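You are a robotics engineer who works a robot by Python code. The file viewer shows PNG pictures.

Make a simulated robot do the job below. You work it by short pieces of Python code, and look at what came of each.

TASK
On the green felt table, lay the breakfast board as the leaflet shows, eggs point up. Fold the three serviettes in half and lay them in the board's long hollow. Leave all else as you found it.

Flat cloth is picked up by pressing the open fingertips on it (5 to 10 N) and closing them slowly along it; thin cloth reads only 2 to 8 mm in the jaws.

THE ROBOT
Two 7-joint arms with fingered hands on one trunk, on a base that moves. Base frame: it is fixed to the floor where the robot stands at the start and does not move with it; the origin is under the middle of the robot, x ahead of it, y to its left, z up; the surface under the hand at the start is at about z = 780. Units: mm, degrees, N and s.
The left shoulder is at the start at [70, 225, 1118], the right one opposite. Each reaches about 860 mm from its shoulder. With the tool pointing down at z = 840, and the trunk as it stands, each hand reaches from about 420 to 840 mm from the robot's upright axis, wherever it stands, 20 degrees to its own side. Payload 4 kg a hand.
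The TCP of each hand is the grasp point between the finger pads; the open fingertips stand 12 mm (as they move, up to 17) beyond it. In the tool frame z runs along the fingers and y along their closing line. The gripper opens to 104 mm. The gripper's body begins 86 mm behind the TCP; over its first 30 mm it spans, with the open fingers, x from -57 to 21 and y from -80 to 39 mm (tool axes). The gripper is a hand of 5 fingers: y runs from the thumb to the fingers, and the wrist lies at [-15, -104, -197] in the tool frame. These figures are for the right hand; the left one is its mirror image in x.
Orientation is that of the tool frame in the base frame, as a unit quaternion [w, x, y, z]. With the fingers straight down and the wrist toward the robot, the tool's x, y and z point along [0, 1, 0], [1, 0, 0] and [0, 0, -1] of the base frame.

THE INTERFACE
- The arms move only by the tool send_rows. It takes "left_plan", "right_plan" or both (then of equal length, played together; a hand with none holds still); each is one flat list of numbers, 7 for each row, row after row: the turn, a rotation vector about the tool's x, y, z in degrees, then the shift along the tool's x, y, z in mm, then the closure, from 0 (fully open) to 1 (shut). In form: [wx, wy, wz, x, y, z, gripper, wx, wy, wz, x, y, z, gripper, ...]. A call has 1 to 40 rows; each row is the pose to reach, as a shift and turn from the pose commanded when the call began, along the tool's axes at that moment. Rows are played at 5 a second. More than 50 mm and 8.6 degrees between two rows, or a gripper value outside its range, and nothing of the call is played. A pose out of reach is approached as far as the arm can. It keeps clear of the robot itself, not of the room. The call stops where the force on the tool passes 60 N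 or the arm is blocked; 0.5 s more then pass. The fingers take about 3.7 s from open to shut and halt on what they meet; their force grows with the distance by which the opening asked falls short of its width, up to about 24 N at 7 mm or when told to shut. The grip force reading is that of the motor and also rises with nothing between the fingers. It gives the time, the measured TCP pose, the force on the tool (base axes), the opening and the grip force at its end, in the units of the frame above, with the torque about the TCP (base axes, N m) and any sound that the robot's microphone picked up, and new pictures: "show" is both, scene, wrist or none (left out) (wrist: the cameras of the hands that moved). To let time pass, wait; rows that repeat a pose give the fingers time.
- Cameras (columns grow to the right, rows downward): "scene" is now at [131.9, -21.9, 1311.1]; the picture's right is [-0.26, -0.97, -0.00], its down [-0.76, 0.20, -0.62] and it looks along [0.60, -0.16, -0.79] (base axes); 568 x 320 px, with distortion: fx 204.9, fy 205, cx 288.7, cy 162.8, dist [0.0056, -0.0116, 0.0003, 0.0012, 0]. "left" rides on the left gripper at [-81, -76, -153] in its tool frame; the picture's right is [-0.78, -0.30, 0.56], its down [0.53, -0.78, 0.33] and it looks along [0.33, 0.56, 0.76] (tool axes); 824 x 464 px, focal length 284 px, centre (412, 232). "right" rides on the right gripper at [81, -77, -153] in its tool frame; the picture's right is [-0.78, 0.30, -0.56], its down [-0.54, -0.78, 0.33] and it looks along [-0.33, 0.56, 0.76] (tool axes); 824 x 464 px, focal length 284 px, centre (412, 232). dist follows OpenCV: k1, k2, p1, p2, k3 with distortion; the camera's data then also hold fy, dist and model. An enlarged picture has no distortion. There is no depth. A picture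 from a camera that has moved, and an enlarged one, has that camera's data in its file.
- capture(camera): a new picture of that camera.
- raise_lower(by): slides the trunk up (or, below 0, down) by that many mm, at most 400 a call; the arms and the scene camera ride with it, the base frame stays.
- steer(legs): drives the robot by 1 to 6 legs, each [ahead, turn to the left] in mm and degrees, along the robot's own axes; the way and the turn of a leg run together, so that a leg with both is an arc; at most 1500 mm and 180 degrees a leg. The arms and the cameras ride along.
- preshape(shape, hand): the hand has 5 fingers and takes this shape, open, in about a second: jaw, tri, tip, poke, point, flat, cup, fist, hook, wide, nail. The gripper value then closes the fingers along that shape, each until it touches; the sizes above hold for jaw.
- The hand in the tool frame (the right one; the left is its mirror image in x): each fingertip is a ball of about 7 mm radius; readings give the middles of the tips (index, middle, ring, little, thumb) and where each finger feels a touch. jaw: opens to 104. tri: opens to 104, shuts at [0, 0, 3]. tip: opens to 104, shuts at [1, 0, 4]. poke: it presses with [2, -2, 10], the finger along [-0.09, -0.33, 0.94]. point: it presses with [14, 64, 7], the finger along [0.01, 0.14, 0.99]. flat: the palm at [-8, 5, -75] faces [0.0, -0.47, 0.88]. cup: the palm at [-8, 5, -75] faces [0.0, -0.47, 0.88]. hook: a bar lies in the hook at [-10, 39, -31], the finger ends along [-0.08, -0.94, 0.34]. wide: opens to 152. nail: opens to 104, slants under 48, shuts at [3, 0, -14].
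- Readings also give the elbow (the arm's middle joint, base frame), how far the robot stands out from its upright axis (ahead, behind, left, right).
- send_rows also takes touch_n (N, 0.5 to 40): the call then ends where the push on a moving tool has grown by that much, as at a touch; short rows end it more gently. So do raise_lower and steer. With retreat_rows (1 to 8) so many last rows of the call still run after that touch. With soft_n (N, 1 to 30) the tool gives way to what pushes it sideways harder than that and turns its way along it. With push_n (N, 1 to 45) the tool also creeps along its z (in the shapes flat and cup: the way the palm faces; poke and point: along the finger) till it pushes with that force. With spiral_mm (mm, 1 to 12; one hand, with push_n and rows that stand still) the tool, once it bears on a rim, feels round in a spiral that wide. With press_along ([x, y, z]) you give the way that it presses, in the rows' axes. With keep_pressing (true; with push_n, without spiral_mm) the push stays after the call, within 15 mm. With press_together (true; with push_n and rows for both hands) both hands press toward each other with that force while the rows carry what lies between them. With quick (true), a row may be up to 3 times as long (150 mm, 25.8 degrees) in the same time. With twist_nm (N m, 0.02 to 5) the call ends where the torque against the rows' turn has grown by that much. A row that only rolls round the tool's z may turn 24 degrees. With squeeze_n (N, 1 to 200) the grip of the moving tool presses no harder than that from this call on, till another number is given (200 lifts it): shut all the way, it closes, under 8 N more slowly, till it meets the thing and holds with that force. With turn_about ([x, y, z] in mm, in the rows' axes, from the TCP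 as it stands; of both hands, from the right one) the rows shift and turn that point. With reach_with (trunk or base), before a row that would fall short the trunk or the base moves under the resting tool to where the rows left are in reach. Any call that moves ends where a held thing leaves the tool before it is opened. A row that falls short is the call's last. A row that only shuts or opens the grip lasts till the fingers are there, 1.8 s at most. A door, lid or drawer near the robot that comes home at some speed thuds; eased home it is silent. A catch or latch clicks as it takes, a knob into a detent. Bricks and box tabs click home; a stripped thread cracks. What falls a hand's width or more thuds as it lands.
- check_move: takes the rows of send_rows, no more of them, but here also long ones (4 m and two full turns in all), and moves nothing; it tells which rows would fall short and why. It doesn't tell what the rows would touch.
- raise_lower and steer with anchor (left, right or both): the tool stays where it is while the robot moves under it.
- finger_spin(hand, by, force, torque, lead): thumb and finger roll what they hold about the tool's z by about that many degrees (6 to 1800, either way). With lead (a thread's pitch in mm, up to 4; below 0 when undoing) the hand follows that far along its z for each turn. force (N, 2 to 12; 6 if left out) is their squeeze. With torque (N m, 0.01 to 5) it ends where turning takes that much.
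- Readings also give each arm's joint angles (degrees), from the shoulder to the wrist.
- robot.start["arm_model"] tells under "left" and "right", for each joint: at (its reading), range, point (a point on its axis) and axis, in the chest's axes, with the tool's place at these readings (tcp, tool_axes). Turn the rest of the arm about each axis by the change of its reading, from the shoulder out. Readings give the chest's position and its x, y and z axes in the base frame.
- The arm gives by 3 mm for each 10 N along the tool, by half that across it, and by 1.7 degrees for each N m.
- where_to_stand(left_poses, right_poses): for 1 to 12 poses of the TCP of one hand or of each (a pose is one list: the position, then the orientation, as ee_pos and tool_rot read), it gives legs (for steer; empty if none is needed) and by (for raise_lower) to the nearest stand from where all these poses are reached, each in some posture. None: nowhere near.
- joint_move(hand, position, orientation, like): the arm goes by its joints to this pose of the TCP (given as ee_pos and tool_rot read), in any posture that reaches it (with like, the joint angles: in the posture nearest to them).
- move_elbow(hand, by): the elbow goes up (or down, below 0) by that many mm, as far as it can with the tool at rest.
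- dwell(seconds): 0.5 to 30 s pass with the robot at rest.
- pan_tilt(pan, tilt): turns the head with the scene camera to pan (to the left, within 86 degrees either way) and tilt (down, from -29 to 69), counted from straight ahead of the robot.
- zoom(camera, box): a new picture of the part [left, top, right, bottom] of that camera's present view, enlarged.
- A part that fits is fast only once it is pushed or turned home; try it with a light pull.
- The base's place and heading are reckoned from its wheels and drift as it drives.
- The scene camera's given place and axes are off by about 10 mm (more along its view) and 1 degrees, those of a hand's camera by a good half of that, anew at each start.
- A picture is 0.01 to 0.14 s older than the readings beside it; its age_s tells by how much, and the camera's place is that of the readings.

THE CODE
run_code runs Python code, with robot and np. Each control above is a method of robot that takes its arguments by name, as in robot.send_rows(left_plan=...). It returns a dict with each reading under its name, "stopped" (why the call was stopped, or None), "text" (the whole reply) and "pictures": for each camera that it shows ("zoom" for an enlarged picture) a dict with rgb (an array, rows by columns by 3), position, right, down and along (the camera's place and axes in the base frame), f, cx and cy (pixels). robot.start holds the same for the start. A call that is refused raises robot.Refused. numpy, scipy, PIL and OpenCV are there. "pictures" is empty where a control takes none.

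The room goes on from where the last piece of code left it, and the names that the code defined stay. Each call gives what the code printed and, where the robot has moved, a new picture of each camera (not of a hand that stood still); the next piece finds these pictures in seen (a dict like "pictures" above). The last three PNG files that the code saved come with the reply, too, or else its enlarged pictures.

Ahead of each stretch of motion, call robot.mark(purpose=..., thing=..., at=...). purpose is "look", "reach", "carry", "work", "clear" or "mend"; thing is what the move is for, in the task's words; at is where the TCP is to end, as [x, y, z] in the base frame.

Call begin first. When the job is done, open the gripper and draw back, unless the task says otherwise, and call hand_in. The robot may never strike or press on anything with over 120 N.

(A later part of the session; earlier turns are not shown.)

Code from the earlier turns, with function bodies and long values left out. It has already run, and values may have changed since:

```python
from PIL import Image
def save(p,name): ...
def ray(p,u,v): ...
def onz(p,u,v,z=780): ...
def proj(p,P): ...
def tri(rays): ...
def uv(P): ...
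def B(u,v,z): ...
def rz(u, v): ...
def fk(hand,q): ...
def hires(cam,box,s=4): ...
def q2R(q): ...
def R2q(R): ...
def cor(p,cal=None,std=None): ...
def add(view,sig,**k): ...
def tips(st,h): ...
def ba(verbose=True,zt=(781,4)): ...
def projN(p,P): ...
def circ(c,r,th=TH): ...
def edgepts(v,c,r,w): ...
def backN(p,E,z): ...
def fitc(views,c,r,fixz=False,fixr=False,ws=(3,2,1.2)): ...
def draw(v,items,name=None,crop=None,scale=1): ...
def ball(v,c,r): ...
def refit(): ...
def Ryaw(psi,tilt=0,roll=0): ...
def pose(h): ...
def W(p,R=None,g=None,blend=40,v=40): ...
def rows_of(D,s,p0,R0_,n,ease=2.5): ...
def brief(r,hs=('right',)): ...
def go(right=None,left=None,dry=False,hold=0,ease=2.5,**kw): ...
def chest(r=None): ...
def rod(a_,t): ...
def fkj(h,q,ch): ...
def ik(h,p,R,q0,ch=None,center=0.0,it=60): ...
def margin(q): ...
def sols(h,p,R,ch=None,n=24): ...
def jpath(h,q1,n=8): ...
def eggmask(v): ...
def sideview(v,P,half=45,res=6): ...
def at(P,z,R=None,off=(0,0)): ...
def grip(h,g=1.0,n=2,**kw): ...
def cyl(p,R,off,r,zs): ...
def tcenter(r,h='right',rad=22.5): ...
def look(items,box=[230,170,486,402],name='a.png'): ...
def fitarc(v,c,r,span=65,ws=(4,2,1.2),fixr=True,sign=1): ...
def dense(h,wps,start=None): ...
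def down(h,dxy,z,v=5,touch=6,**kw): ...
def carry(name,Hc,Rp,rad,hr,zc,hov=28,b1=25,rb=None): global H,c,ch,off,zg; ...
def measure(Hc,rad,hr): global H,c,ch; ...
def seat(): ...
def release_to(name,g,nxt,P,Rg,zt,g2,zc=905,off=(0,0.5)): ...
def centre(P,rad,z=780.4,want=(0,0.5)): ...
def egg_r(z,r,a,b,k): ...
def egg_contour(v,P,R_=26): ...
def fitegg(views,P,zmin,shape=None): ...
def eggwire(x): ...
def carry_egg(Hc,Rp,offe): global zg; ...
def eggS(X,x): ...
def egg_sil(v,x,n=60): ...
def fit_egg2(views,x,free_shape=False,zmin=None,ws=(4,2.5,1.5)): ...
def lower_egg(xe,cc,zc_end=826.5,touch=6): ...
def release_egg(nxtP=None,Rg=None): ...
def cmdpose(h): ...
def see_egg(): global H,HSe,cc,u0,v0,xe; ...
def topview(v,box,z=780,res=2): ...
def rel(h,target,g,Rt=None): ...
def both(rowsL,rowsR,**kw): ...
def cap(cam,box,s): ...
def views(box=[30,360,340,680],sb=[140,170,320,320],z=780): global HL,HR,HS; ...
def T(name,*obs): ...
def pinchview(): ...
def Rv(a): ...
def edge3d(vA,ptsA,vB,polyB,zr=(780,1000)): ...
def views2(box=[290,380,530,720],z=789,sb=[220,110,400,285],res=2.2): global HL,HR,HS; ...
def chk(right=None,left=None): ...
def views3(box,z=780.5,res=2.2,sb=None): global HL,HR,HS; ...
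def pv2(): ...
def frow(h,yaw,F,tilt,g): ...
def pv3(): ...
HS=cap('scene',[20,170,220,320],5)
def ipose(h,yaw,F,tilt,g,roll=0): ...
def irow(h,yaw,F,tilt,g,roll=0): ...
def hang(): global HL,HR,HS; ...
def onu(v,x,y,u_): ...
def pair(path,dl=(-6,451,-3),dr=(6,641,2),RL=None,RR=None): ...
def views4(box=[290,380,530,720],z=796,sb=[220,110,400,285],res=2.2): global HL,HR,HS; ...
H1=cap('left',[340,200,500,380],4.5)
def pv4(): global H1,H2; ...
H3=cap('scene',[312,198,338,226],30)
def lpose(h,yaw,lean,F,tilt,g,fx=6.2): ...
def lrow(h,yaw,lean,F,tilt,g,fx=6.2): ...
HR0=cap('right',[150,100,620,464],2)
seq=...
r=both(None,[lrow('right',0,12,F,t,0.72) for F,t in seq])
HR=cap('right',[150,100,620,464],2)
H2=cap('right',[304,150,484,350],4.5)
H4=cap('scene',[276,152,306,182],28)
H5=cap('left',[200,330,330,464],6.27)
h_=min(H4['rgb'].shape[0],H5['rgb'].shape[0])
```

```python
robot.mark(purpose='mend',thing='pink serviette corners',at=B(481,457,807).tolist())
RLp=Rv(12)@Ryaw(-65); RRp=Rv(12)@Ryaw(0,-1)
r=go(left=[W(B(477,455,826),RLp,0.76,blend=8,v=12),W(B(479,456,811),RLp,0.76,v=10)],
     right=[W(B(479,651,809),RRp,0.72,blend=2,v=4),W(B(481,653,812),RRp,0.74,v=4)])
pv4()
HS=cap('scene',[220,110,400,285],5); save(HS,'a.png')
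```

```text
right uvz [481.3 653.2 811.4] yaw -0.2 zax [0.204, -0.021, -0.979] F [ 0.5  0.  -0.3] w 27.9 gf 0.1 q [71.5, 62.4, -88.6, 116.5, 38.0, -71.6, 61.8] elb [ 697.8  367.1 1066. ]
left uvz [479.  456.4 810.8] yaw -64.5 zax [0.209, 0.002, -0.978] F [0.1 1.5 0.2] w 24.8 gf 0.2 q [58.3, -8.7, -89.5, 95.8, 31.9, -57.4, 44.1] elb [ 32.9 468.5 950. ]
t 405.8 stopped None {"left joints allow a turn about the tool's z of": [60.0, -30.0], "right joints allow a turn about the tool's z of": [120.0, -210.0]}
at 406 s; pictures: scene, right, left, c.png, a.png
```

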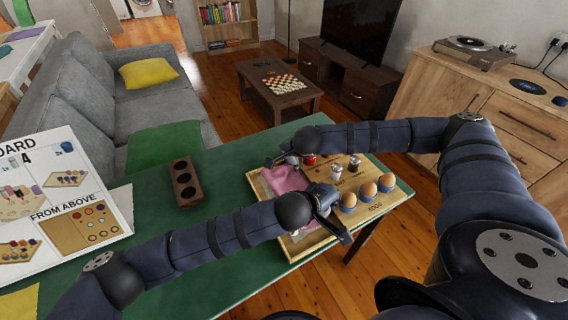

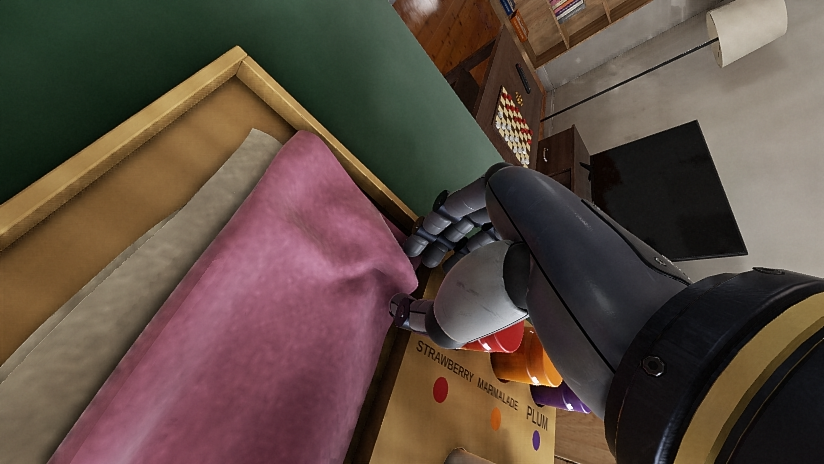

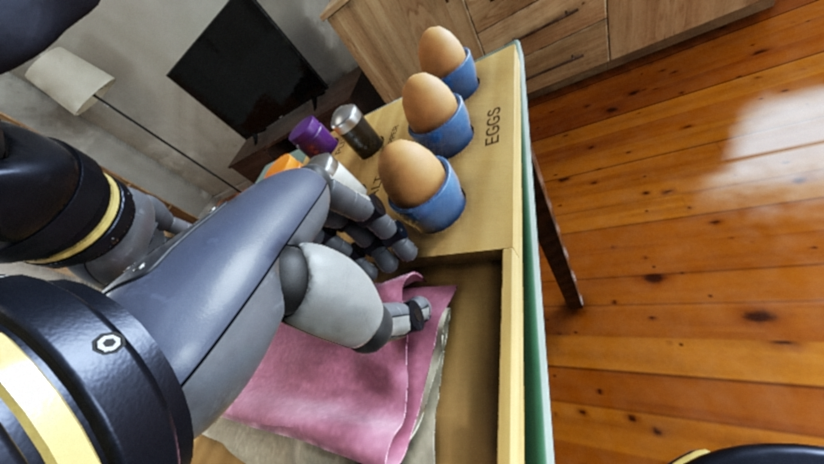

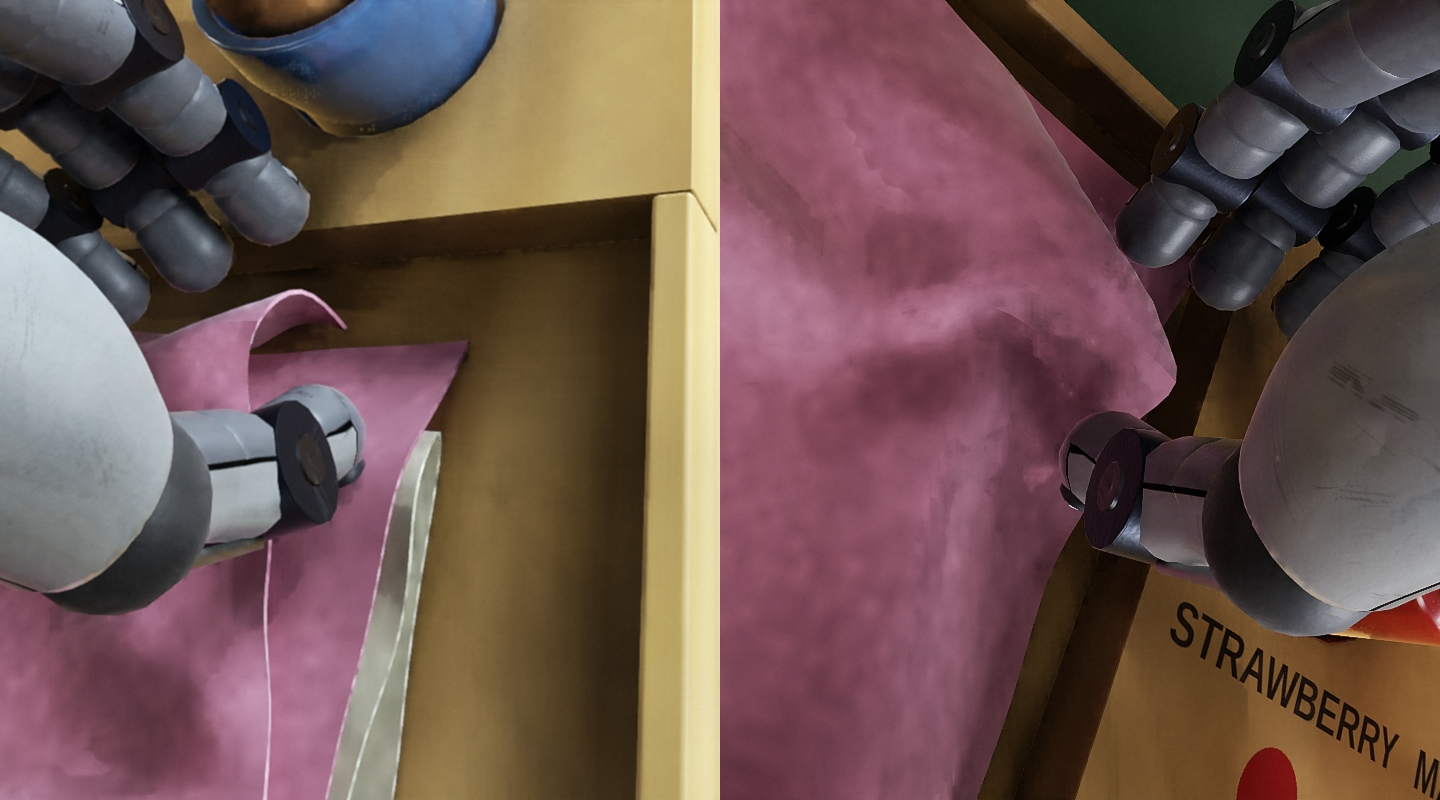

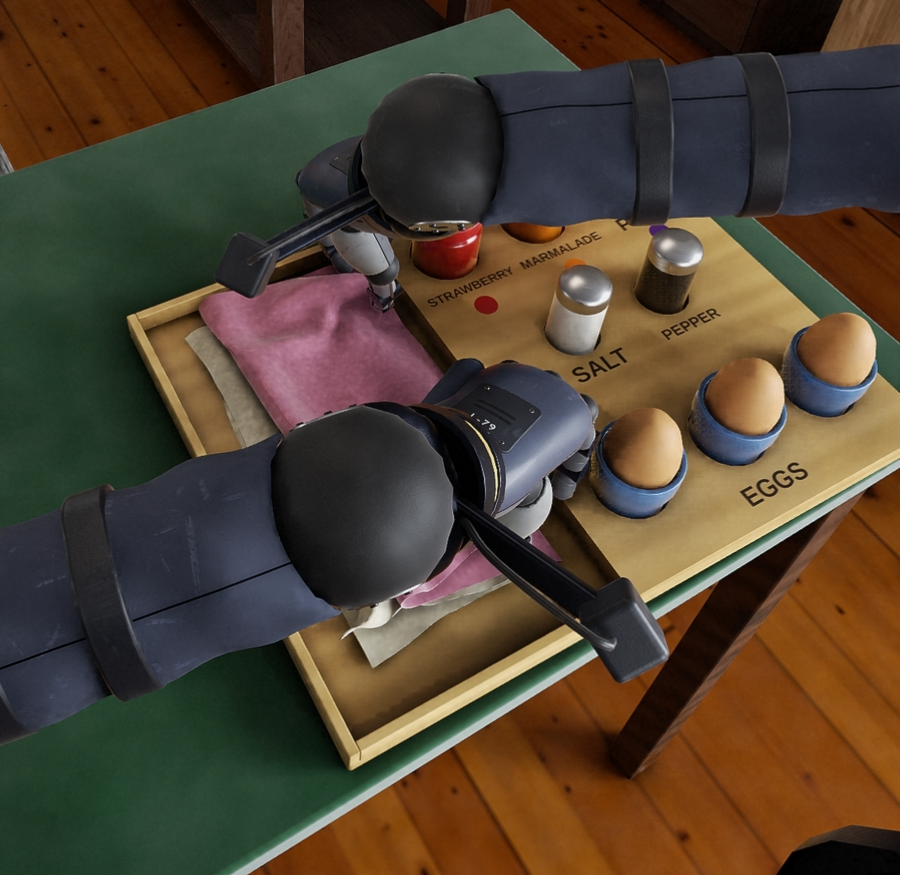

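```python
CP={h:cmdpose(h) for h in ('left','right')}
gs=[0.80,0.84,0.88,0.92,0.96,1.0,1.0]
rowsL=[rel('left',B(479.5+0.4*i,457+0.3*i,max(805.5,809.8-1.1*i)),g) for i,g in enumerate(gs)]
rowsR=[rel('right',B(480.5,653.5,max(809,811-0.5*i)),g) for i,g in enumerate(gs)]
r=both(rowsL,rowsR)
pv4()
```

```text
left uvz [482.2 459.2 805.4] yaw -64.6 zax [0.209, 0.002, -0.978] F [0.9 1.1 1.4] w 7.7 gf 6.0 q [57.9, -9.1, -89.7, 94.3, 31.7, -56.4, 43.6] elb [ 35.3 467.1 948. ]
right uvz [480.4 653.8 809.5] yaw -0.2 zax [0.204, -0.021, -0.979] F [-0.4  0.5 -0.6] w 3.5 gf 6.2 q [71.3, 62.1, -88.6, 116.3, 37.7, -71.6, 61.9] elb [ 697.5  368.1 1065. ]
t 407.9 stopped None {'right_touch': [None, None, None, [-47.5, 4.0, -10.8], None], "left joints allow a turn about the tool's z of": [60.0, -30.0], "right joints allow a turn about the tool's z of": [120.0, -210.0]}
left [[-5.9, 7.8, 2.8], [9.8, 8.4, 1.7], [27.5, 7.3, 1.9], [43.4, 9.8, -11.9], [-1.0, -0.3, -0.7]]
right [[6.5, 8.1, 4.2], [-11.2, 7.8, 3.0], [-28.4, 4.2, -0.2], [-42.0, 6.0, -12.8], [-0.9, -4.8, 0.4]]
at 409 s; pictures: scene, right, left, c.png
```

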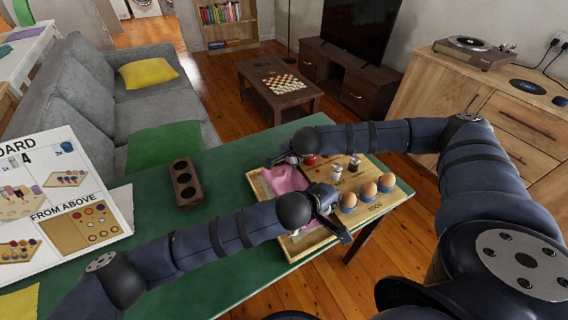

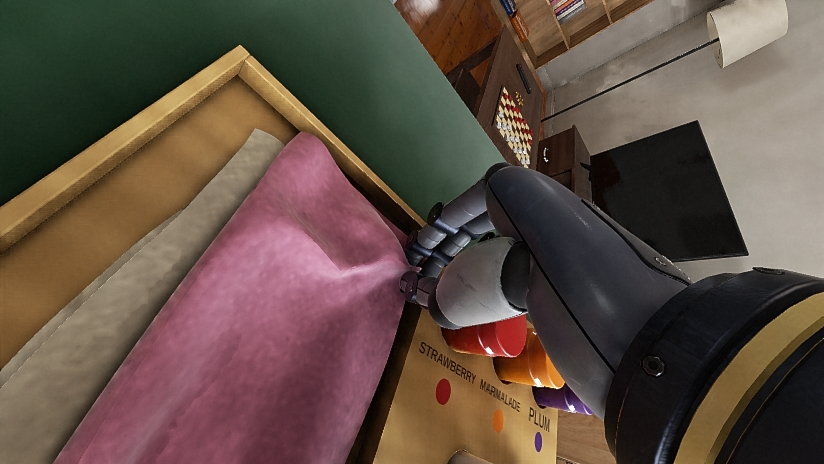

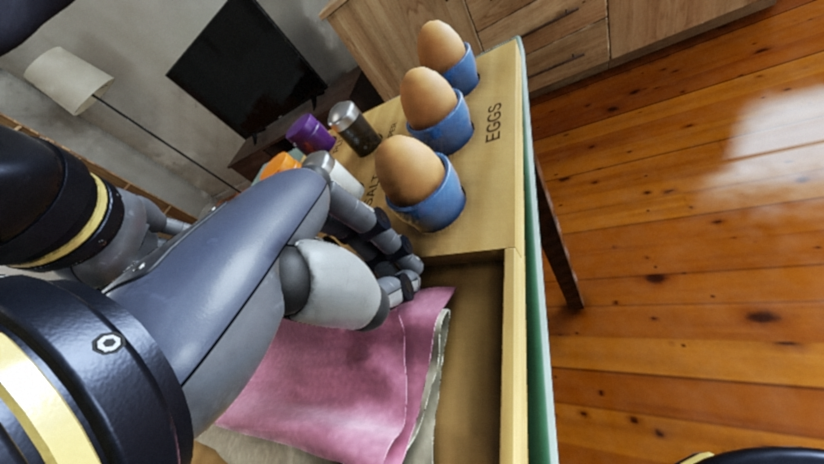

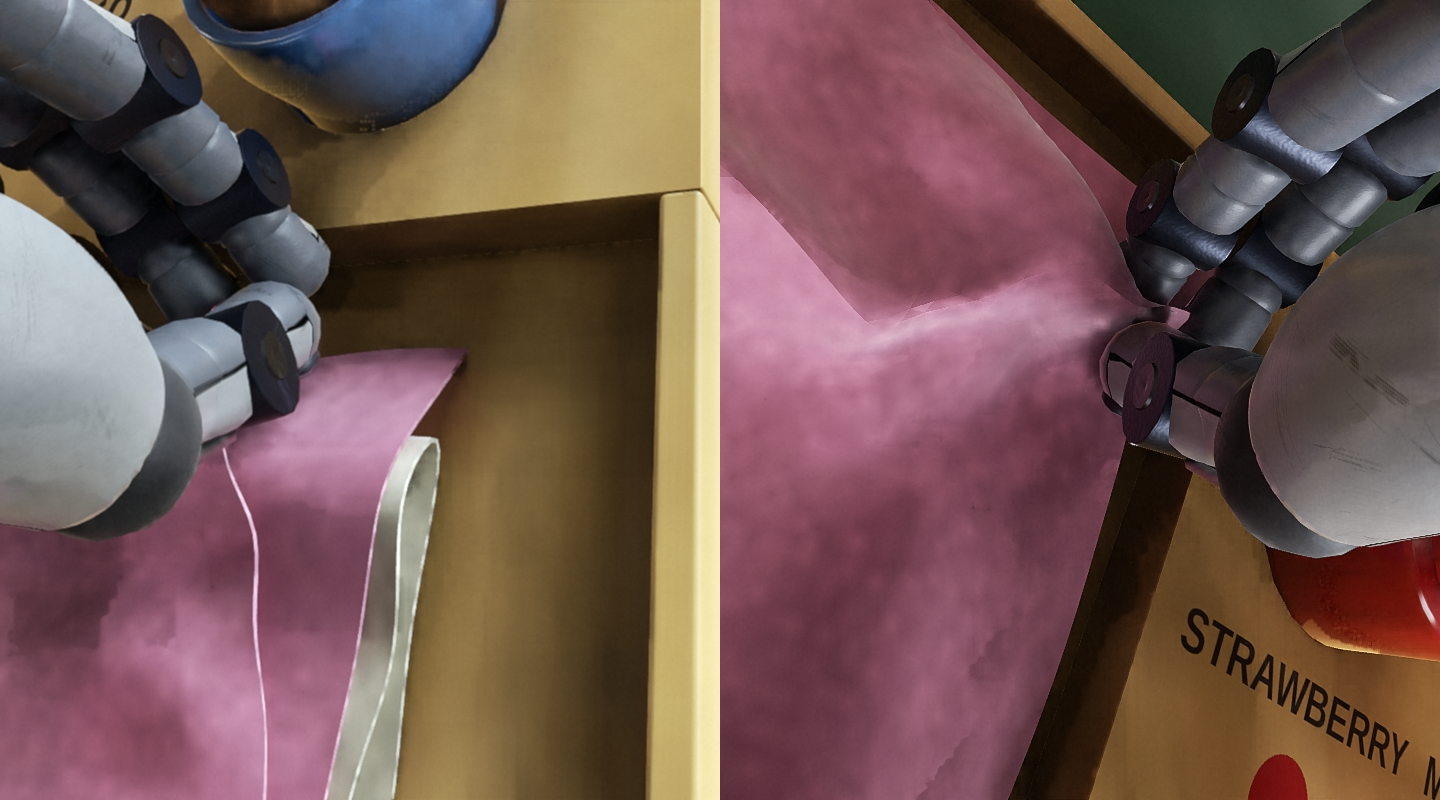

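```python
r=go(left=[W(B(477,460,815),g=1.0,blend=6,v=8),W(B(468,464,828),v=10)],right=[W(B(474,655,814),g=1.0,blend=6,v=8),W(B(470,661,828),v=10)])
print(r['left_fingertips'],r['right_fingertips'])
views4(); pv4()
```

```text
right uvz [470.3 662.1 828.8] yaw -0.2 zax [0.208, -0.017, -0.978] F [-0.1 -0.  -0.8] w 2.3 gf 9.0 q [73.2, 60.4, -87.2, 116.2, 39.8, -74.4, 61.0] elb [ 691.8  377.9 1068. ]
left uvz [470.8 465.8 829.5] yaw -64.6 zax [0.209, 0.002, -0.978] F [1.2 1.5 0.3] w 0.0 gf 13.8 q [60.9, -7.5, -87.9, 97.6, 34.9, -58.3, 43.6] elb [ 25.2 477.8 962. ]
t 411.6 stopped None {"left joints allow a turn about the tool's z of": [60.0, -30.0], "right joints allow a turn about the tool's z of": [120.0, -210.0]}
[[-6.2, 6.8, 3.9], [11.4, 4.5, 2.9], [28.4, 1.9, 1.2], [43.9, 3.5, -12.8], [0.4, -0.3, 0.7]] [[6.5, 8.1, 4.2], [-11.5, 7.5, 4.0], [-28.2, 3.0, -0.3], [-42.3, 4.8, -11.8], [-1.0, -4.7, 2.0]]
at 412 s; pictures: scene, right, left, a.png, b.png, c.png
```

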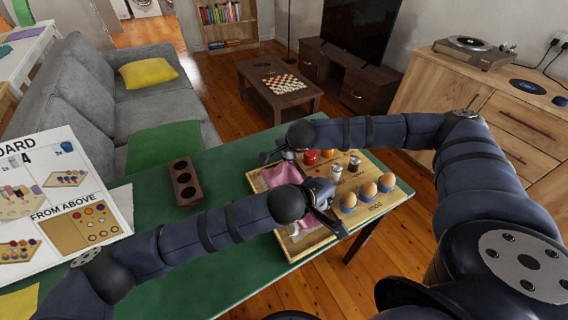

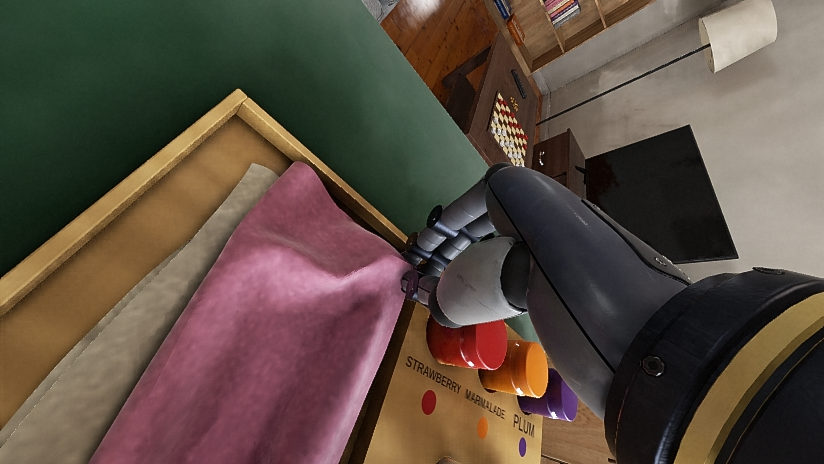

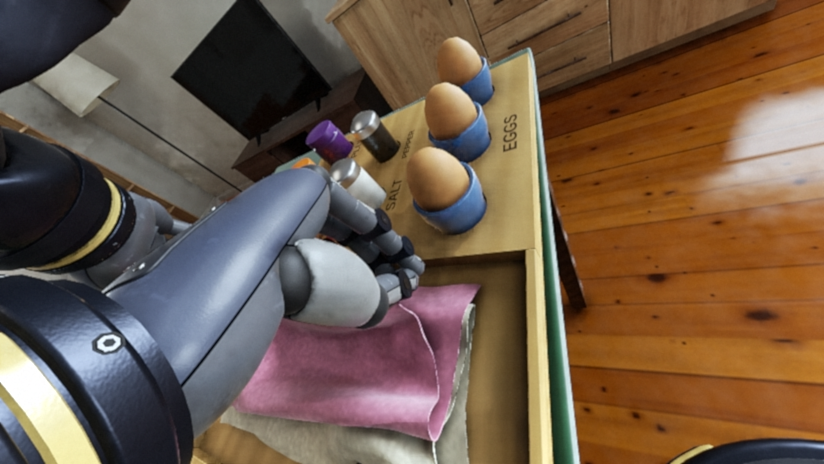

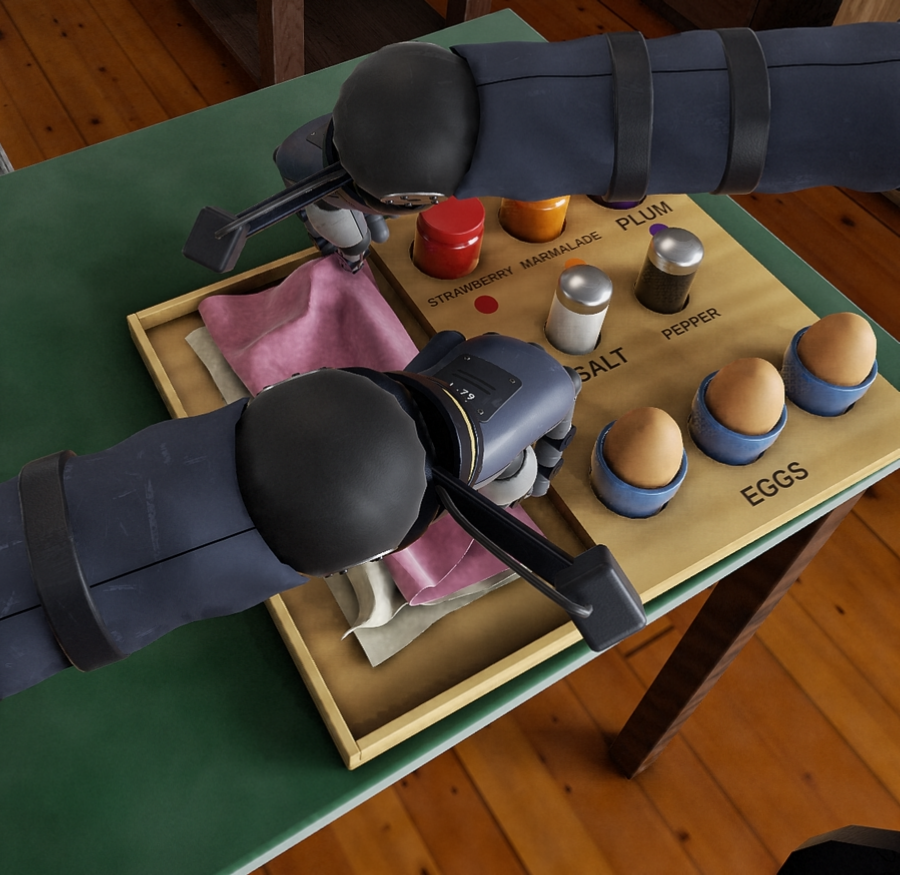

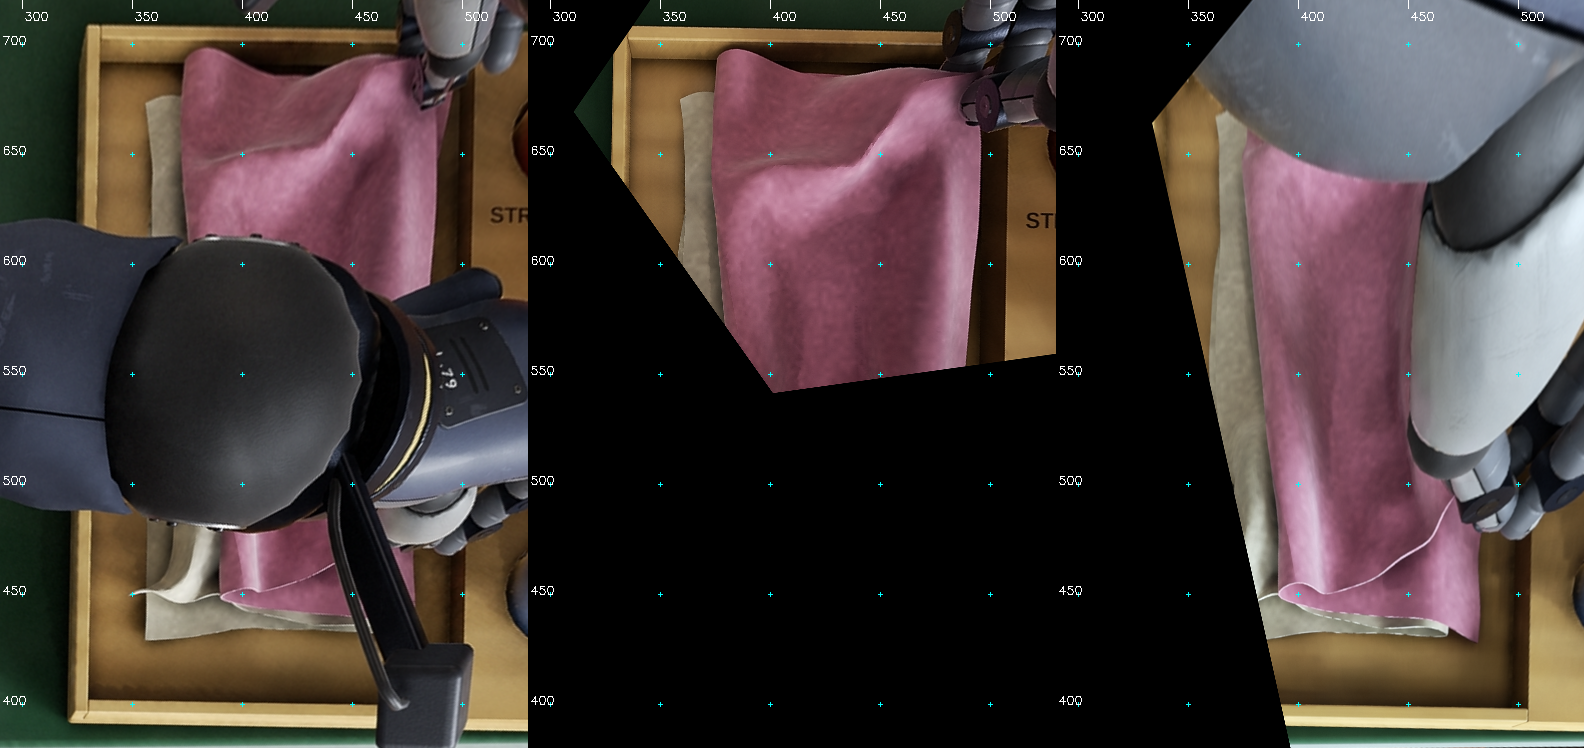

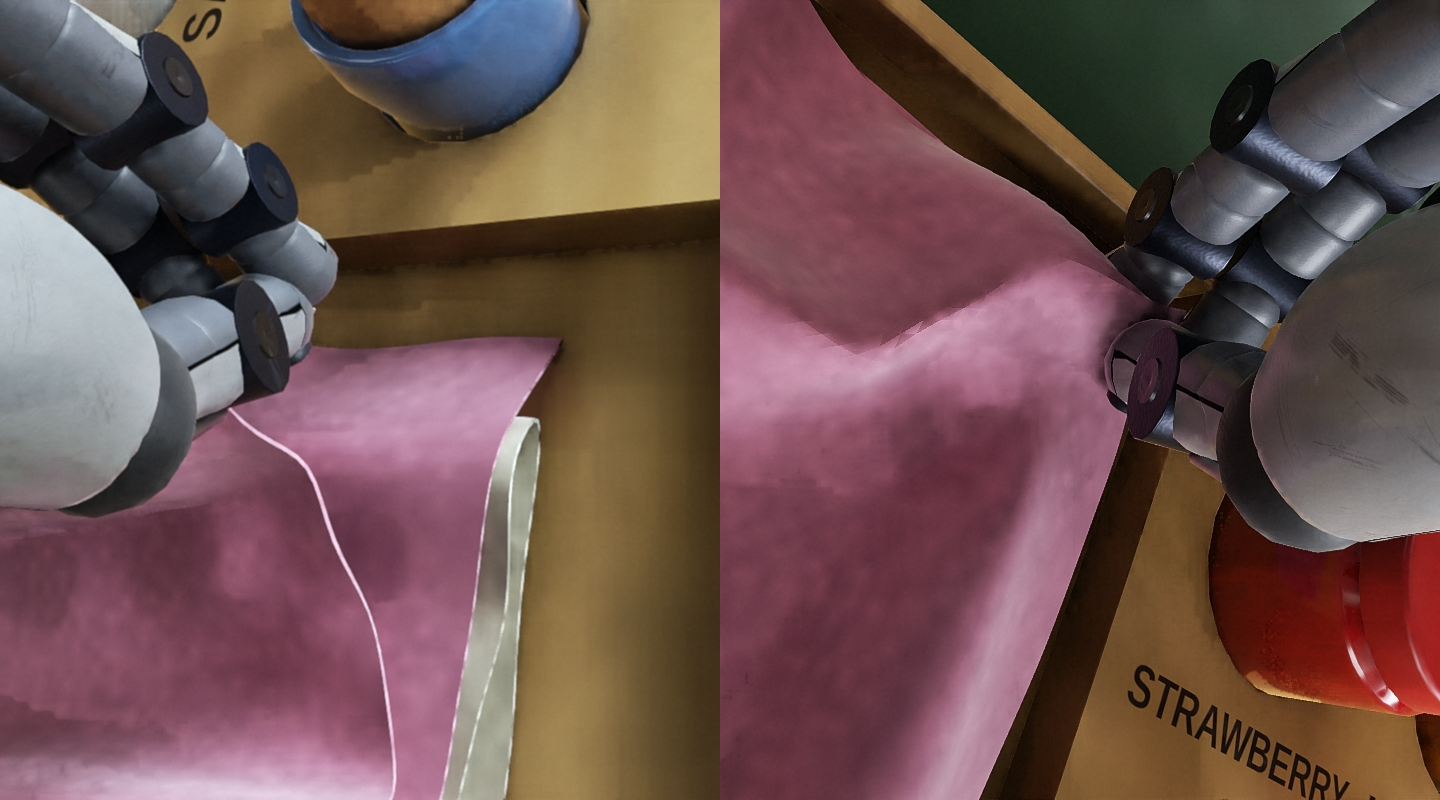

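```python
robot.mark(purpose='mend',thing='pink serviette corners',at=B(477,654,807).tolist())
RR2=Rv(22)@Ryaw(0,-6)
r=go(left=[W(B(472,470,828),blend=3,v=8),W(B(470,462,824),blend=5,v=8),W(B(470,452,820),v=8)],
     right=[W(B(481,669,824),RR2,blend=3,v=8),W(B(480,664,815),RR2,blend=5,v=8),W(B(477,654,807),RR2,v=8)])
CP={h:cmdpose(h) for h in ('left','right')}
rowsR=[rel('right',B(*p),g) for p,g in [((477,654,807),0.92),((477,654,808),0.84),((476,654,813),0.78),((472,654,824),0.76),((468,654,834),0.76)]]
r=both(None,rowsR)
views4(); pv4()
```

```text
right uvz [477.2 655.4 806.3] yaw -2.1 zax [0.372, -0.101, -0.923] F [-0.6 -2.5  0.9] w 0.0 gf 13.9 q [74.2, 54.2, -91.8, 112.6, 38.0, -83.7, 60.1] elb [ 670.7  406.4 1062. ]
left uvz [470.3 453.9 820.1] yaw -64.7 zax [0.209, 0.002, -0.978] F [-0.1  3.8  0.7] w 0.0 gf 14.2 q [59.2, -7.5, -89.1, 98.6, 32.4, -58.8, 44.9] elb [ 25.5 472.7 954. ]
t 414.3 stopped None {"left joints allow a turn about the tool's z of": [50.0, -30.0], "right joints allow a turn about the tool's z of": [120.0, -210.0]}
left uvz [470.6 453.  820.1] yaw -64.6 zax [0.209, 0.002, -0.978] F [-0.4  1.4  0.8] w 0.0 gf 13.9 q [59.2, -7.6, -89.1, 98.7, 32.3, -58.9, 45.0] elb [ 25.8 471.7 953. ]
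right uvz [468.3 653.5 833.8] yaw -2.1 zax [0.369, -0.102, -0.924] F [ 0.4  2.3 -2.2] w 24.1 gf 0.1 q [76.4, 53.9, -89.7, 114.7, 40.8, -87.4, 59.3] elb [ 668.7  410.  1070. ]
t 416.3 stopped None {"right joints allow a turn about the tool's z of": [120.0, -210.0]}
left [[-6.3, 7.4, 3.6], [10.6, 5.4, 2.1], [28.0, 0.4, 0.1], [43.9, 3.5, -12.8], [0.4, -0.3, 0.7]]
right [[6.1, 19.0, 4.0], [-10.6, 18.4, 4.2], [-27.2, 20.4, 0.6], [-41.5, 22.4, -11.2], [-0.1, -19.9, 3.1]]
at 416 s; pictures: scene, right, left, a.png, b.png, c.png
```

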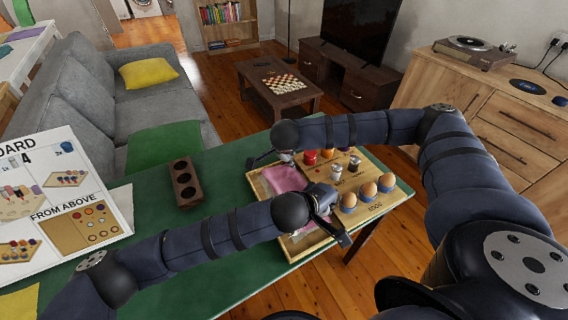

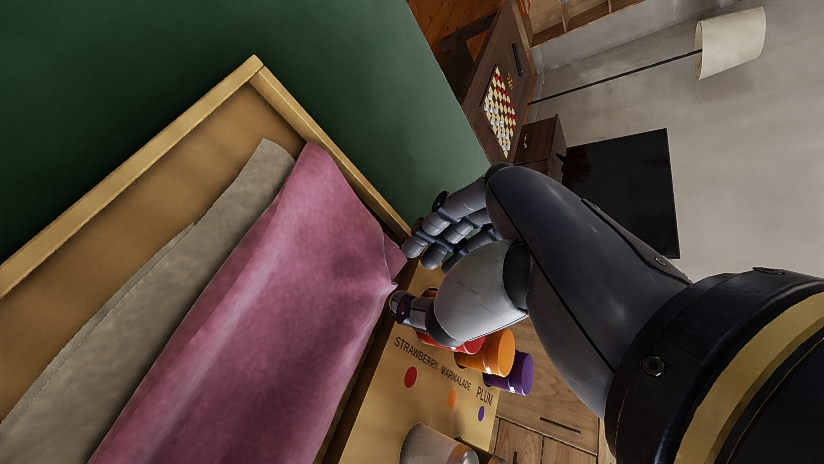

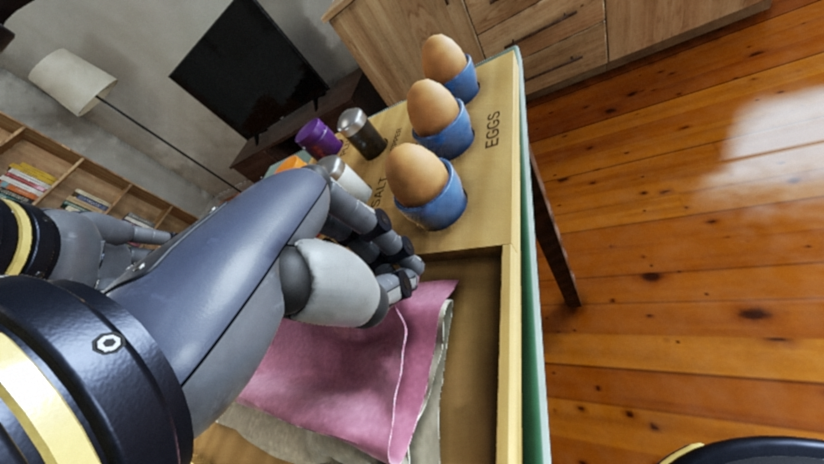

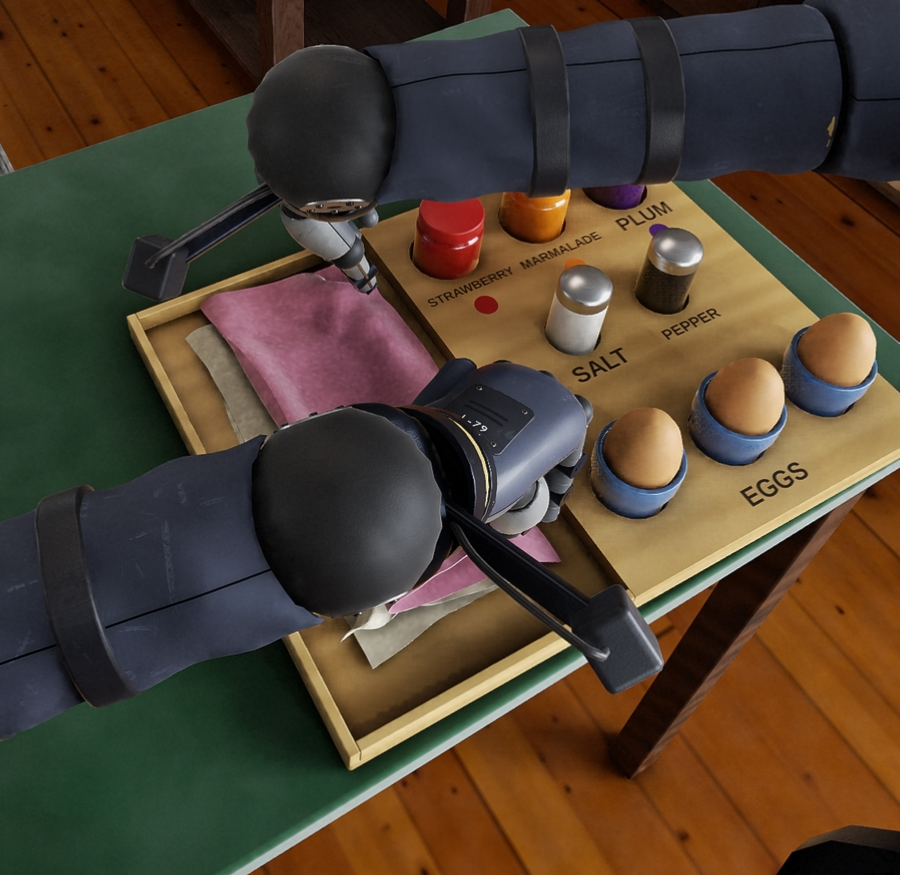

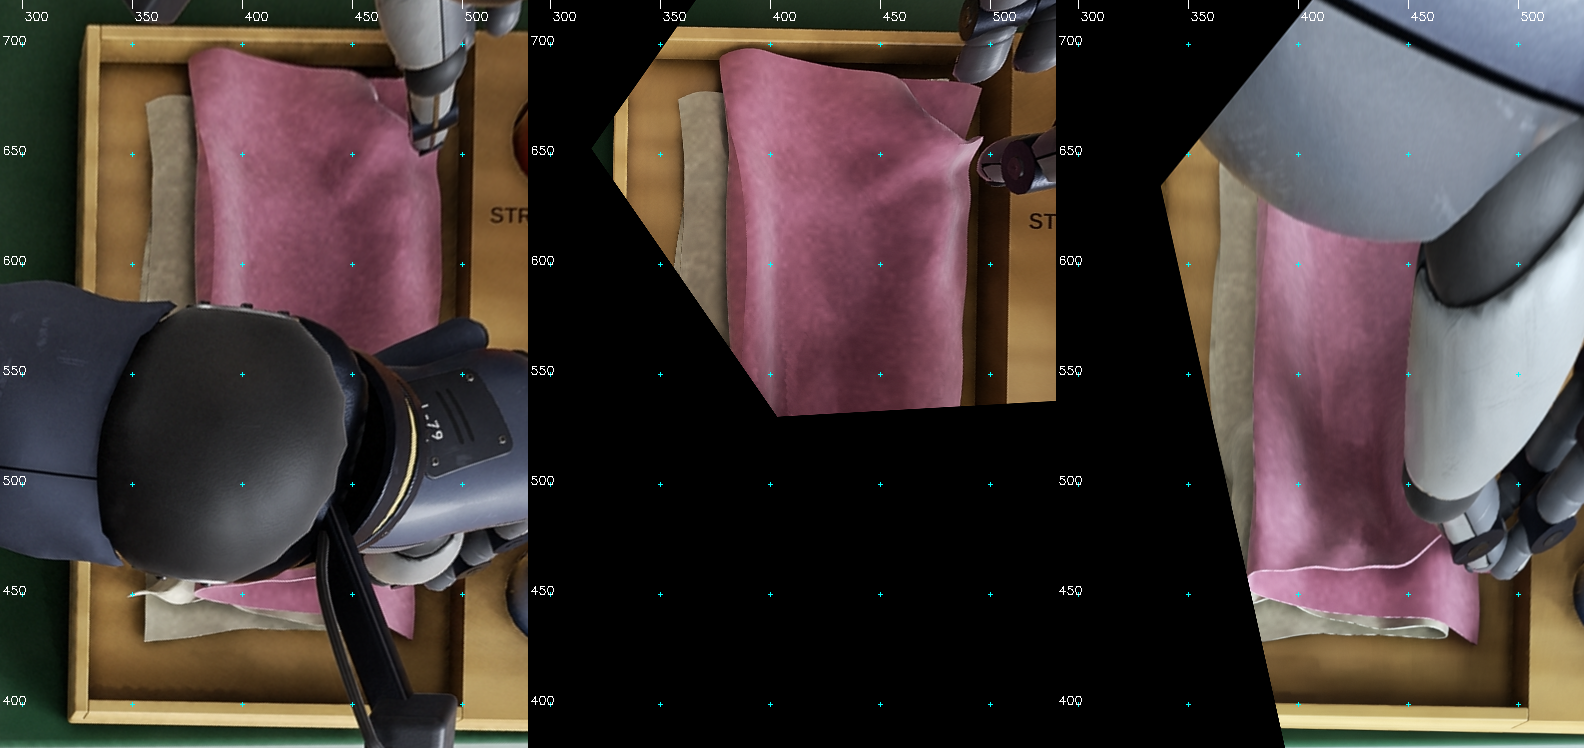

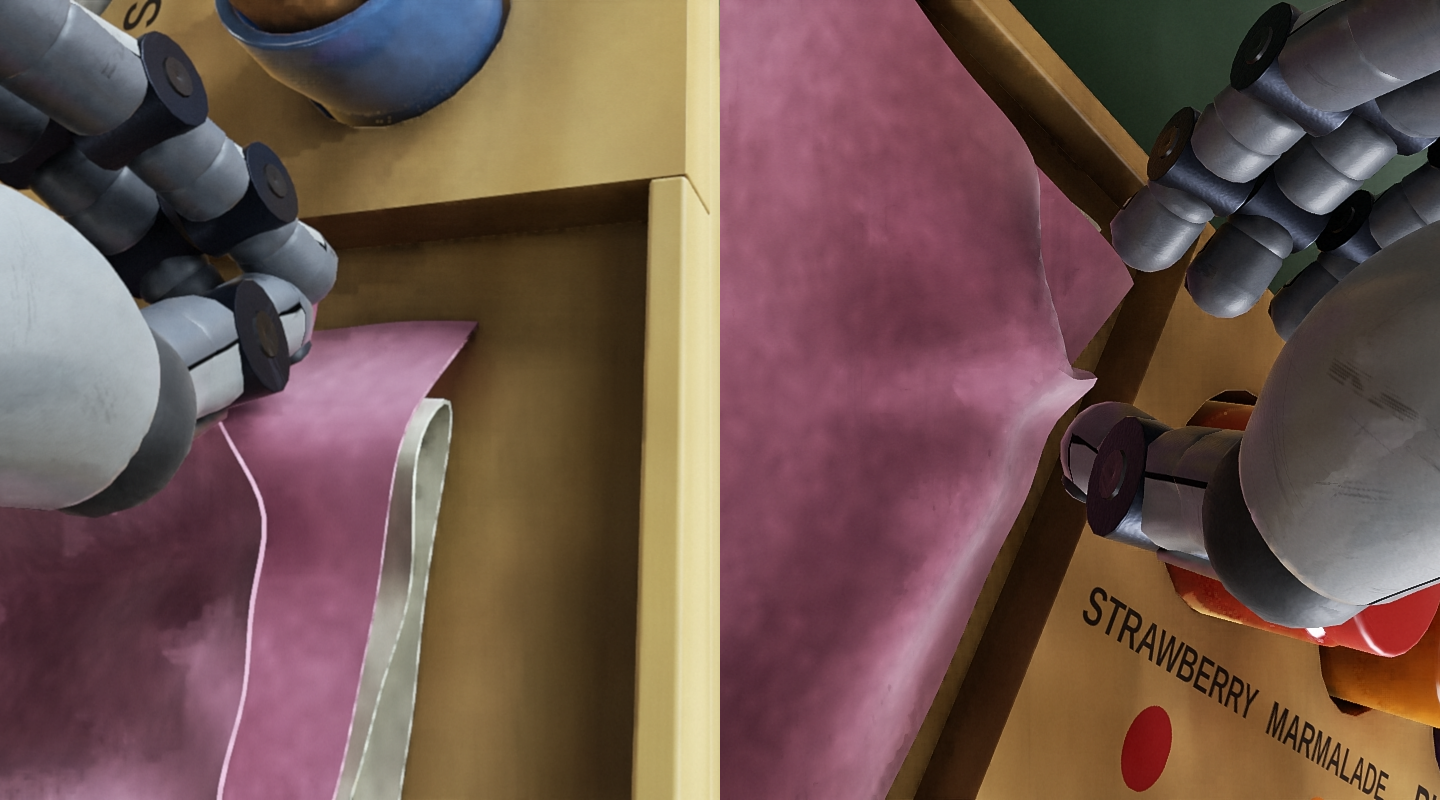

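```python
H6=cap('right',[350,210,430,310],9); H4=cap('scene',[278,155,304,181],34)
H5=cap('left',[150,280,260,400],7.5)
save(H6,'a.png'); save(H4,'b.png'); save(H5,'c.png')
```

```text
at 416 s; pictures: a.png, b.png, c.png
```

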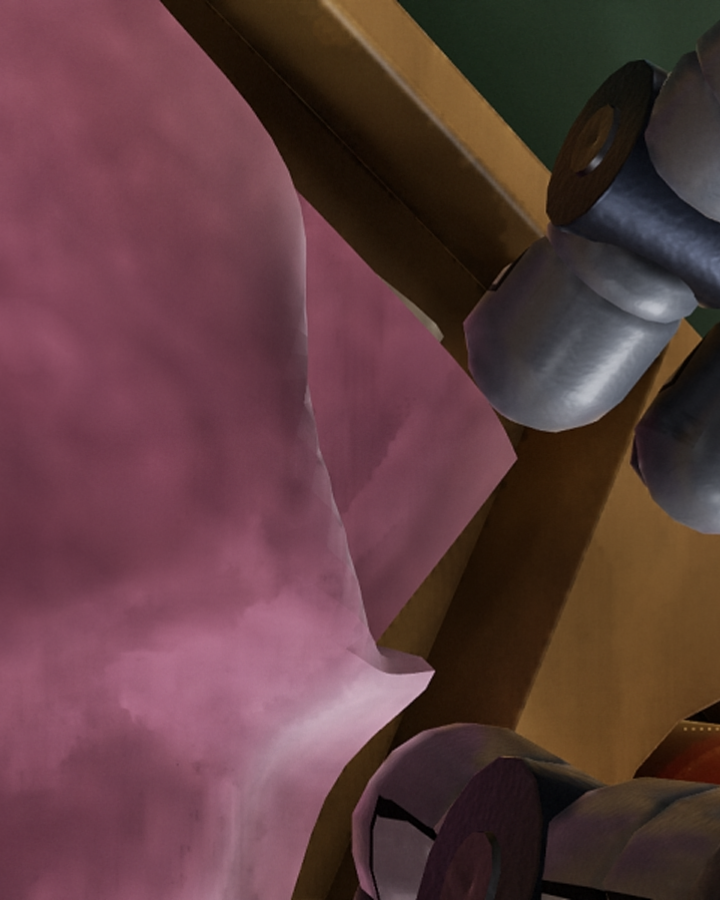

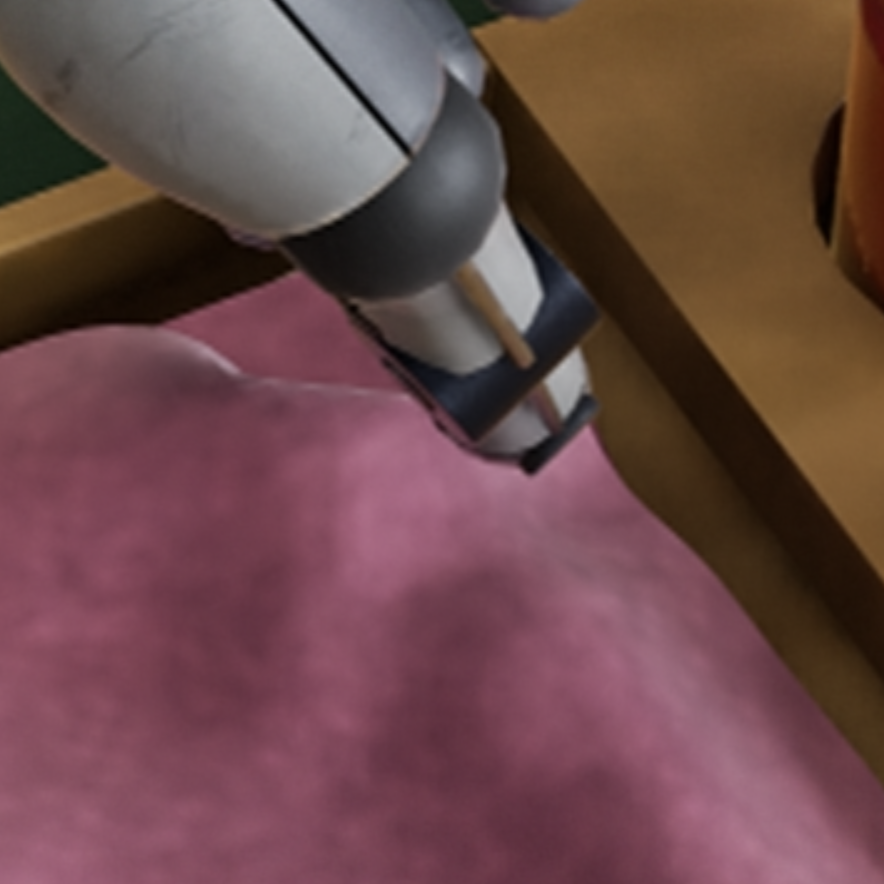

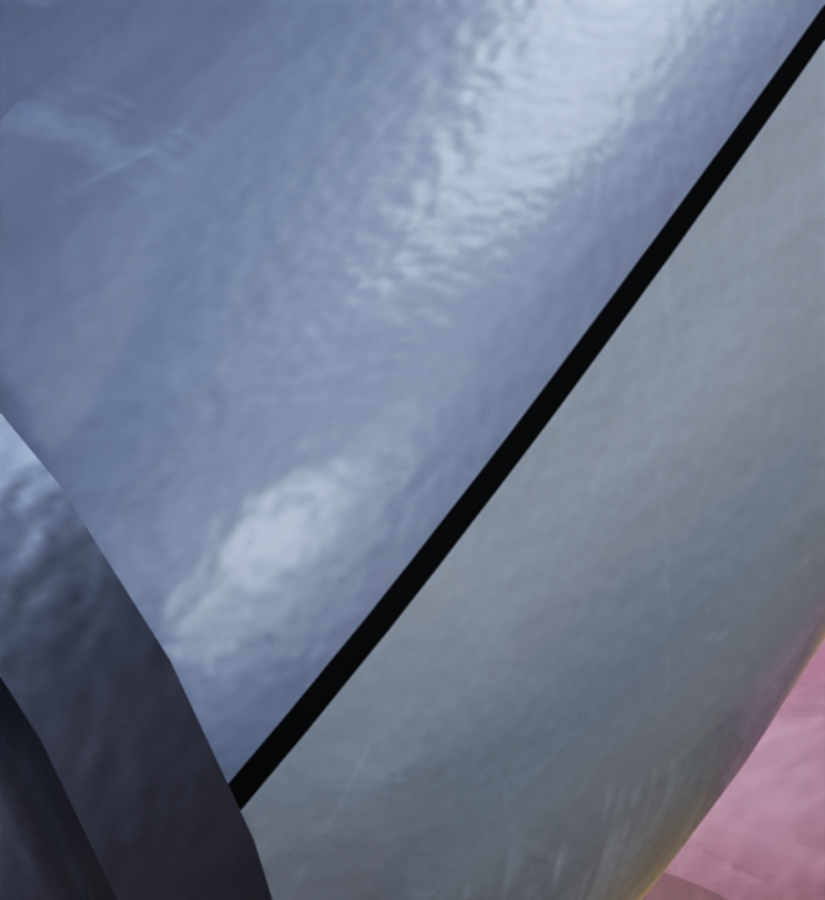

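```python
robot.mark(purpose='mend',thing='pink serviette far corner',at=B(477,657,806).tolist())
RR2=Rv(22)@Ryaw(0,-2)
r=go(right=[W(B(475,655,820),RR2,0.72,blend=6,v=10),W(B(477,656,807),RR2,0.72,v=8)])
CP={h:cmdpose(h) for h in ('left','right')}
gs=[0.76,0.80,0.84,0.88,0.92,0.96,1.0,1.0]
r=both(None,[rel('right',B(477,656,806),g) for g in gs])
pv4()
```

```text
right uvz [477.4 656.1 806.5] yaw -0.6 zax [0.375, -0.034, -0.926] F [-0.1  0.8 -1.3] w 29.5 gf 0.0 q [72.6, 55.6, -91.5, 114.9, 33.2, -82.4, 61.3] elb [ 674.9  398.3 1058. ]
t 417.8 stopped None {"right joints allow a turn about the tool's z of": [110.0, -220.0]}
left uvz [470.5 453.1 820.1] yaw -64.6 zax [0.209, 0.002, -0.978] F [-0.1  1.1  0.9] w 0.0 gf 14.0 q [59.2, -7.6, -89.1, 98.7, 32.3, -58.9, 45.0] elb [ 25.8 471.7 953. ]
right uvz [477.4 656.1 806.5] yaw -0.6 zax [0.375, -0.034, -0.926] F [-0.2  0.9 -1. ] w 5.9 gf 14.0 q [72.6, 55.6, -91.5, 115.0, 33.2, -82.4, 61.3] elb [ 674.9  398.3 1058. ]
t 420.1 stopped None {'left_mean force': [1.19, -0.27, 0.99], 'right_mean force': [1.08, -0.02, -1.2], "right joints allow a turn about the tool's z of": [110.0, -220.0]}
left [[-6.3, 7.4, 3.6], [10.6, 5.4, 2.1], [28.0, 0.4, 0.1], [43.9, 3.5, -12.8], [0.4, -0.3, 0.7]]
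right [[5.7, 9.2, 2.7], [-11.4, 7.3, 2.1], [-26.4, 6.9, -0.5], [-41.8, 8.9, -12.7], [1.1, 0.0, -0.5]]
at 420 s; pictures: scene, right, c.png
```

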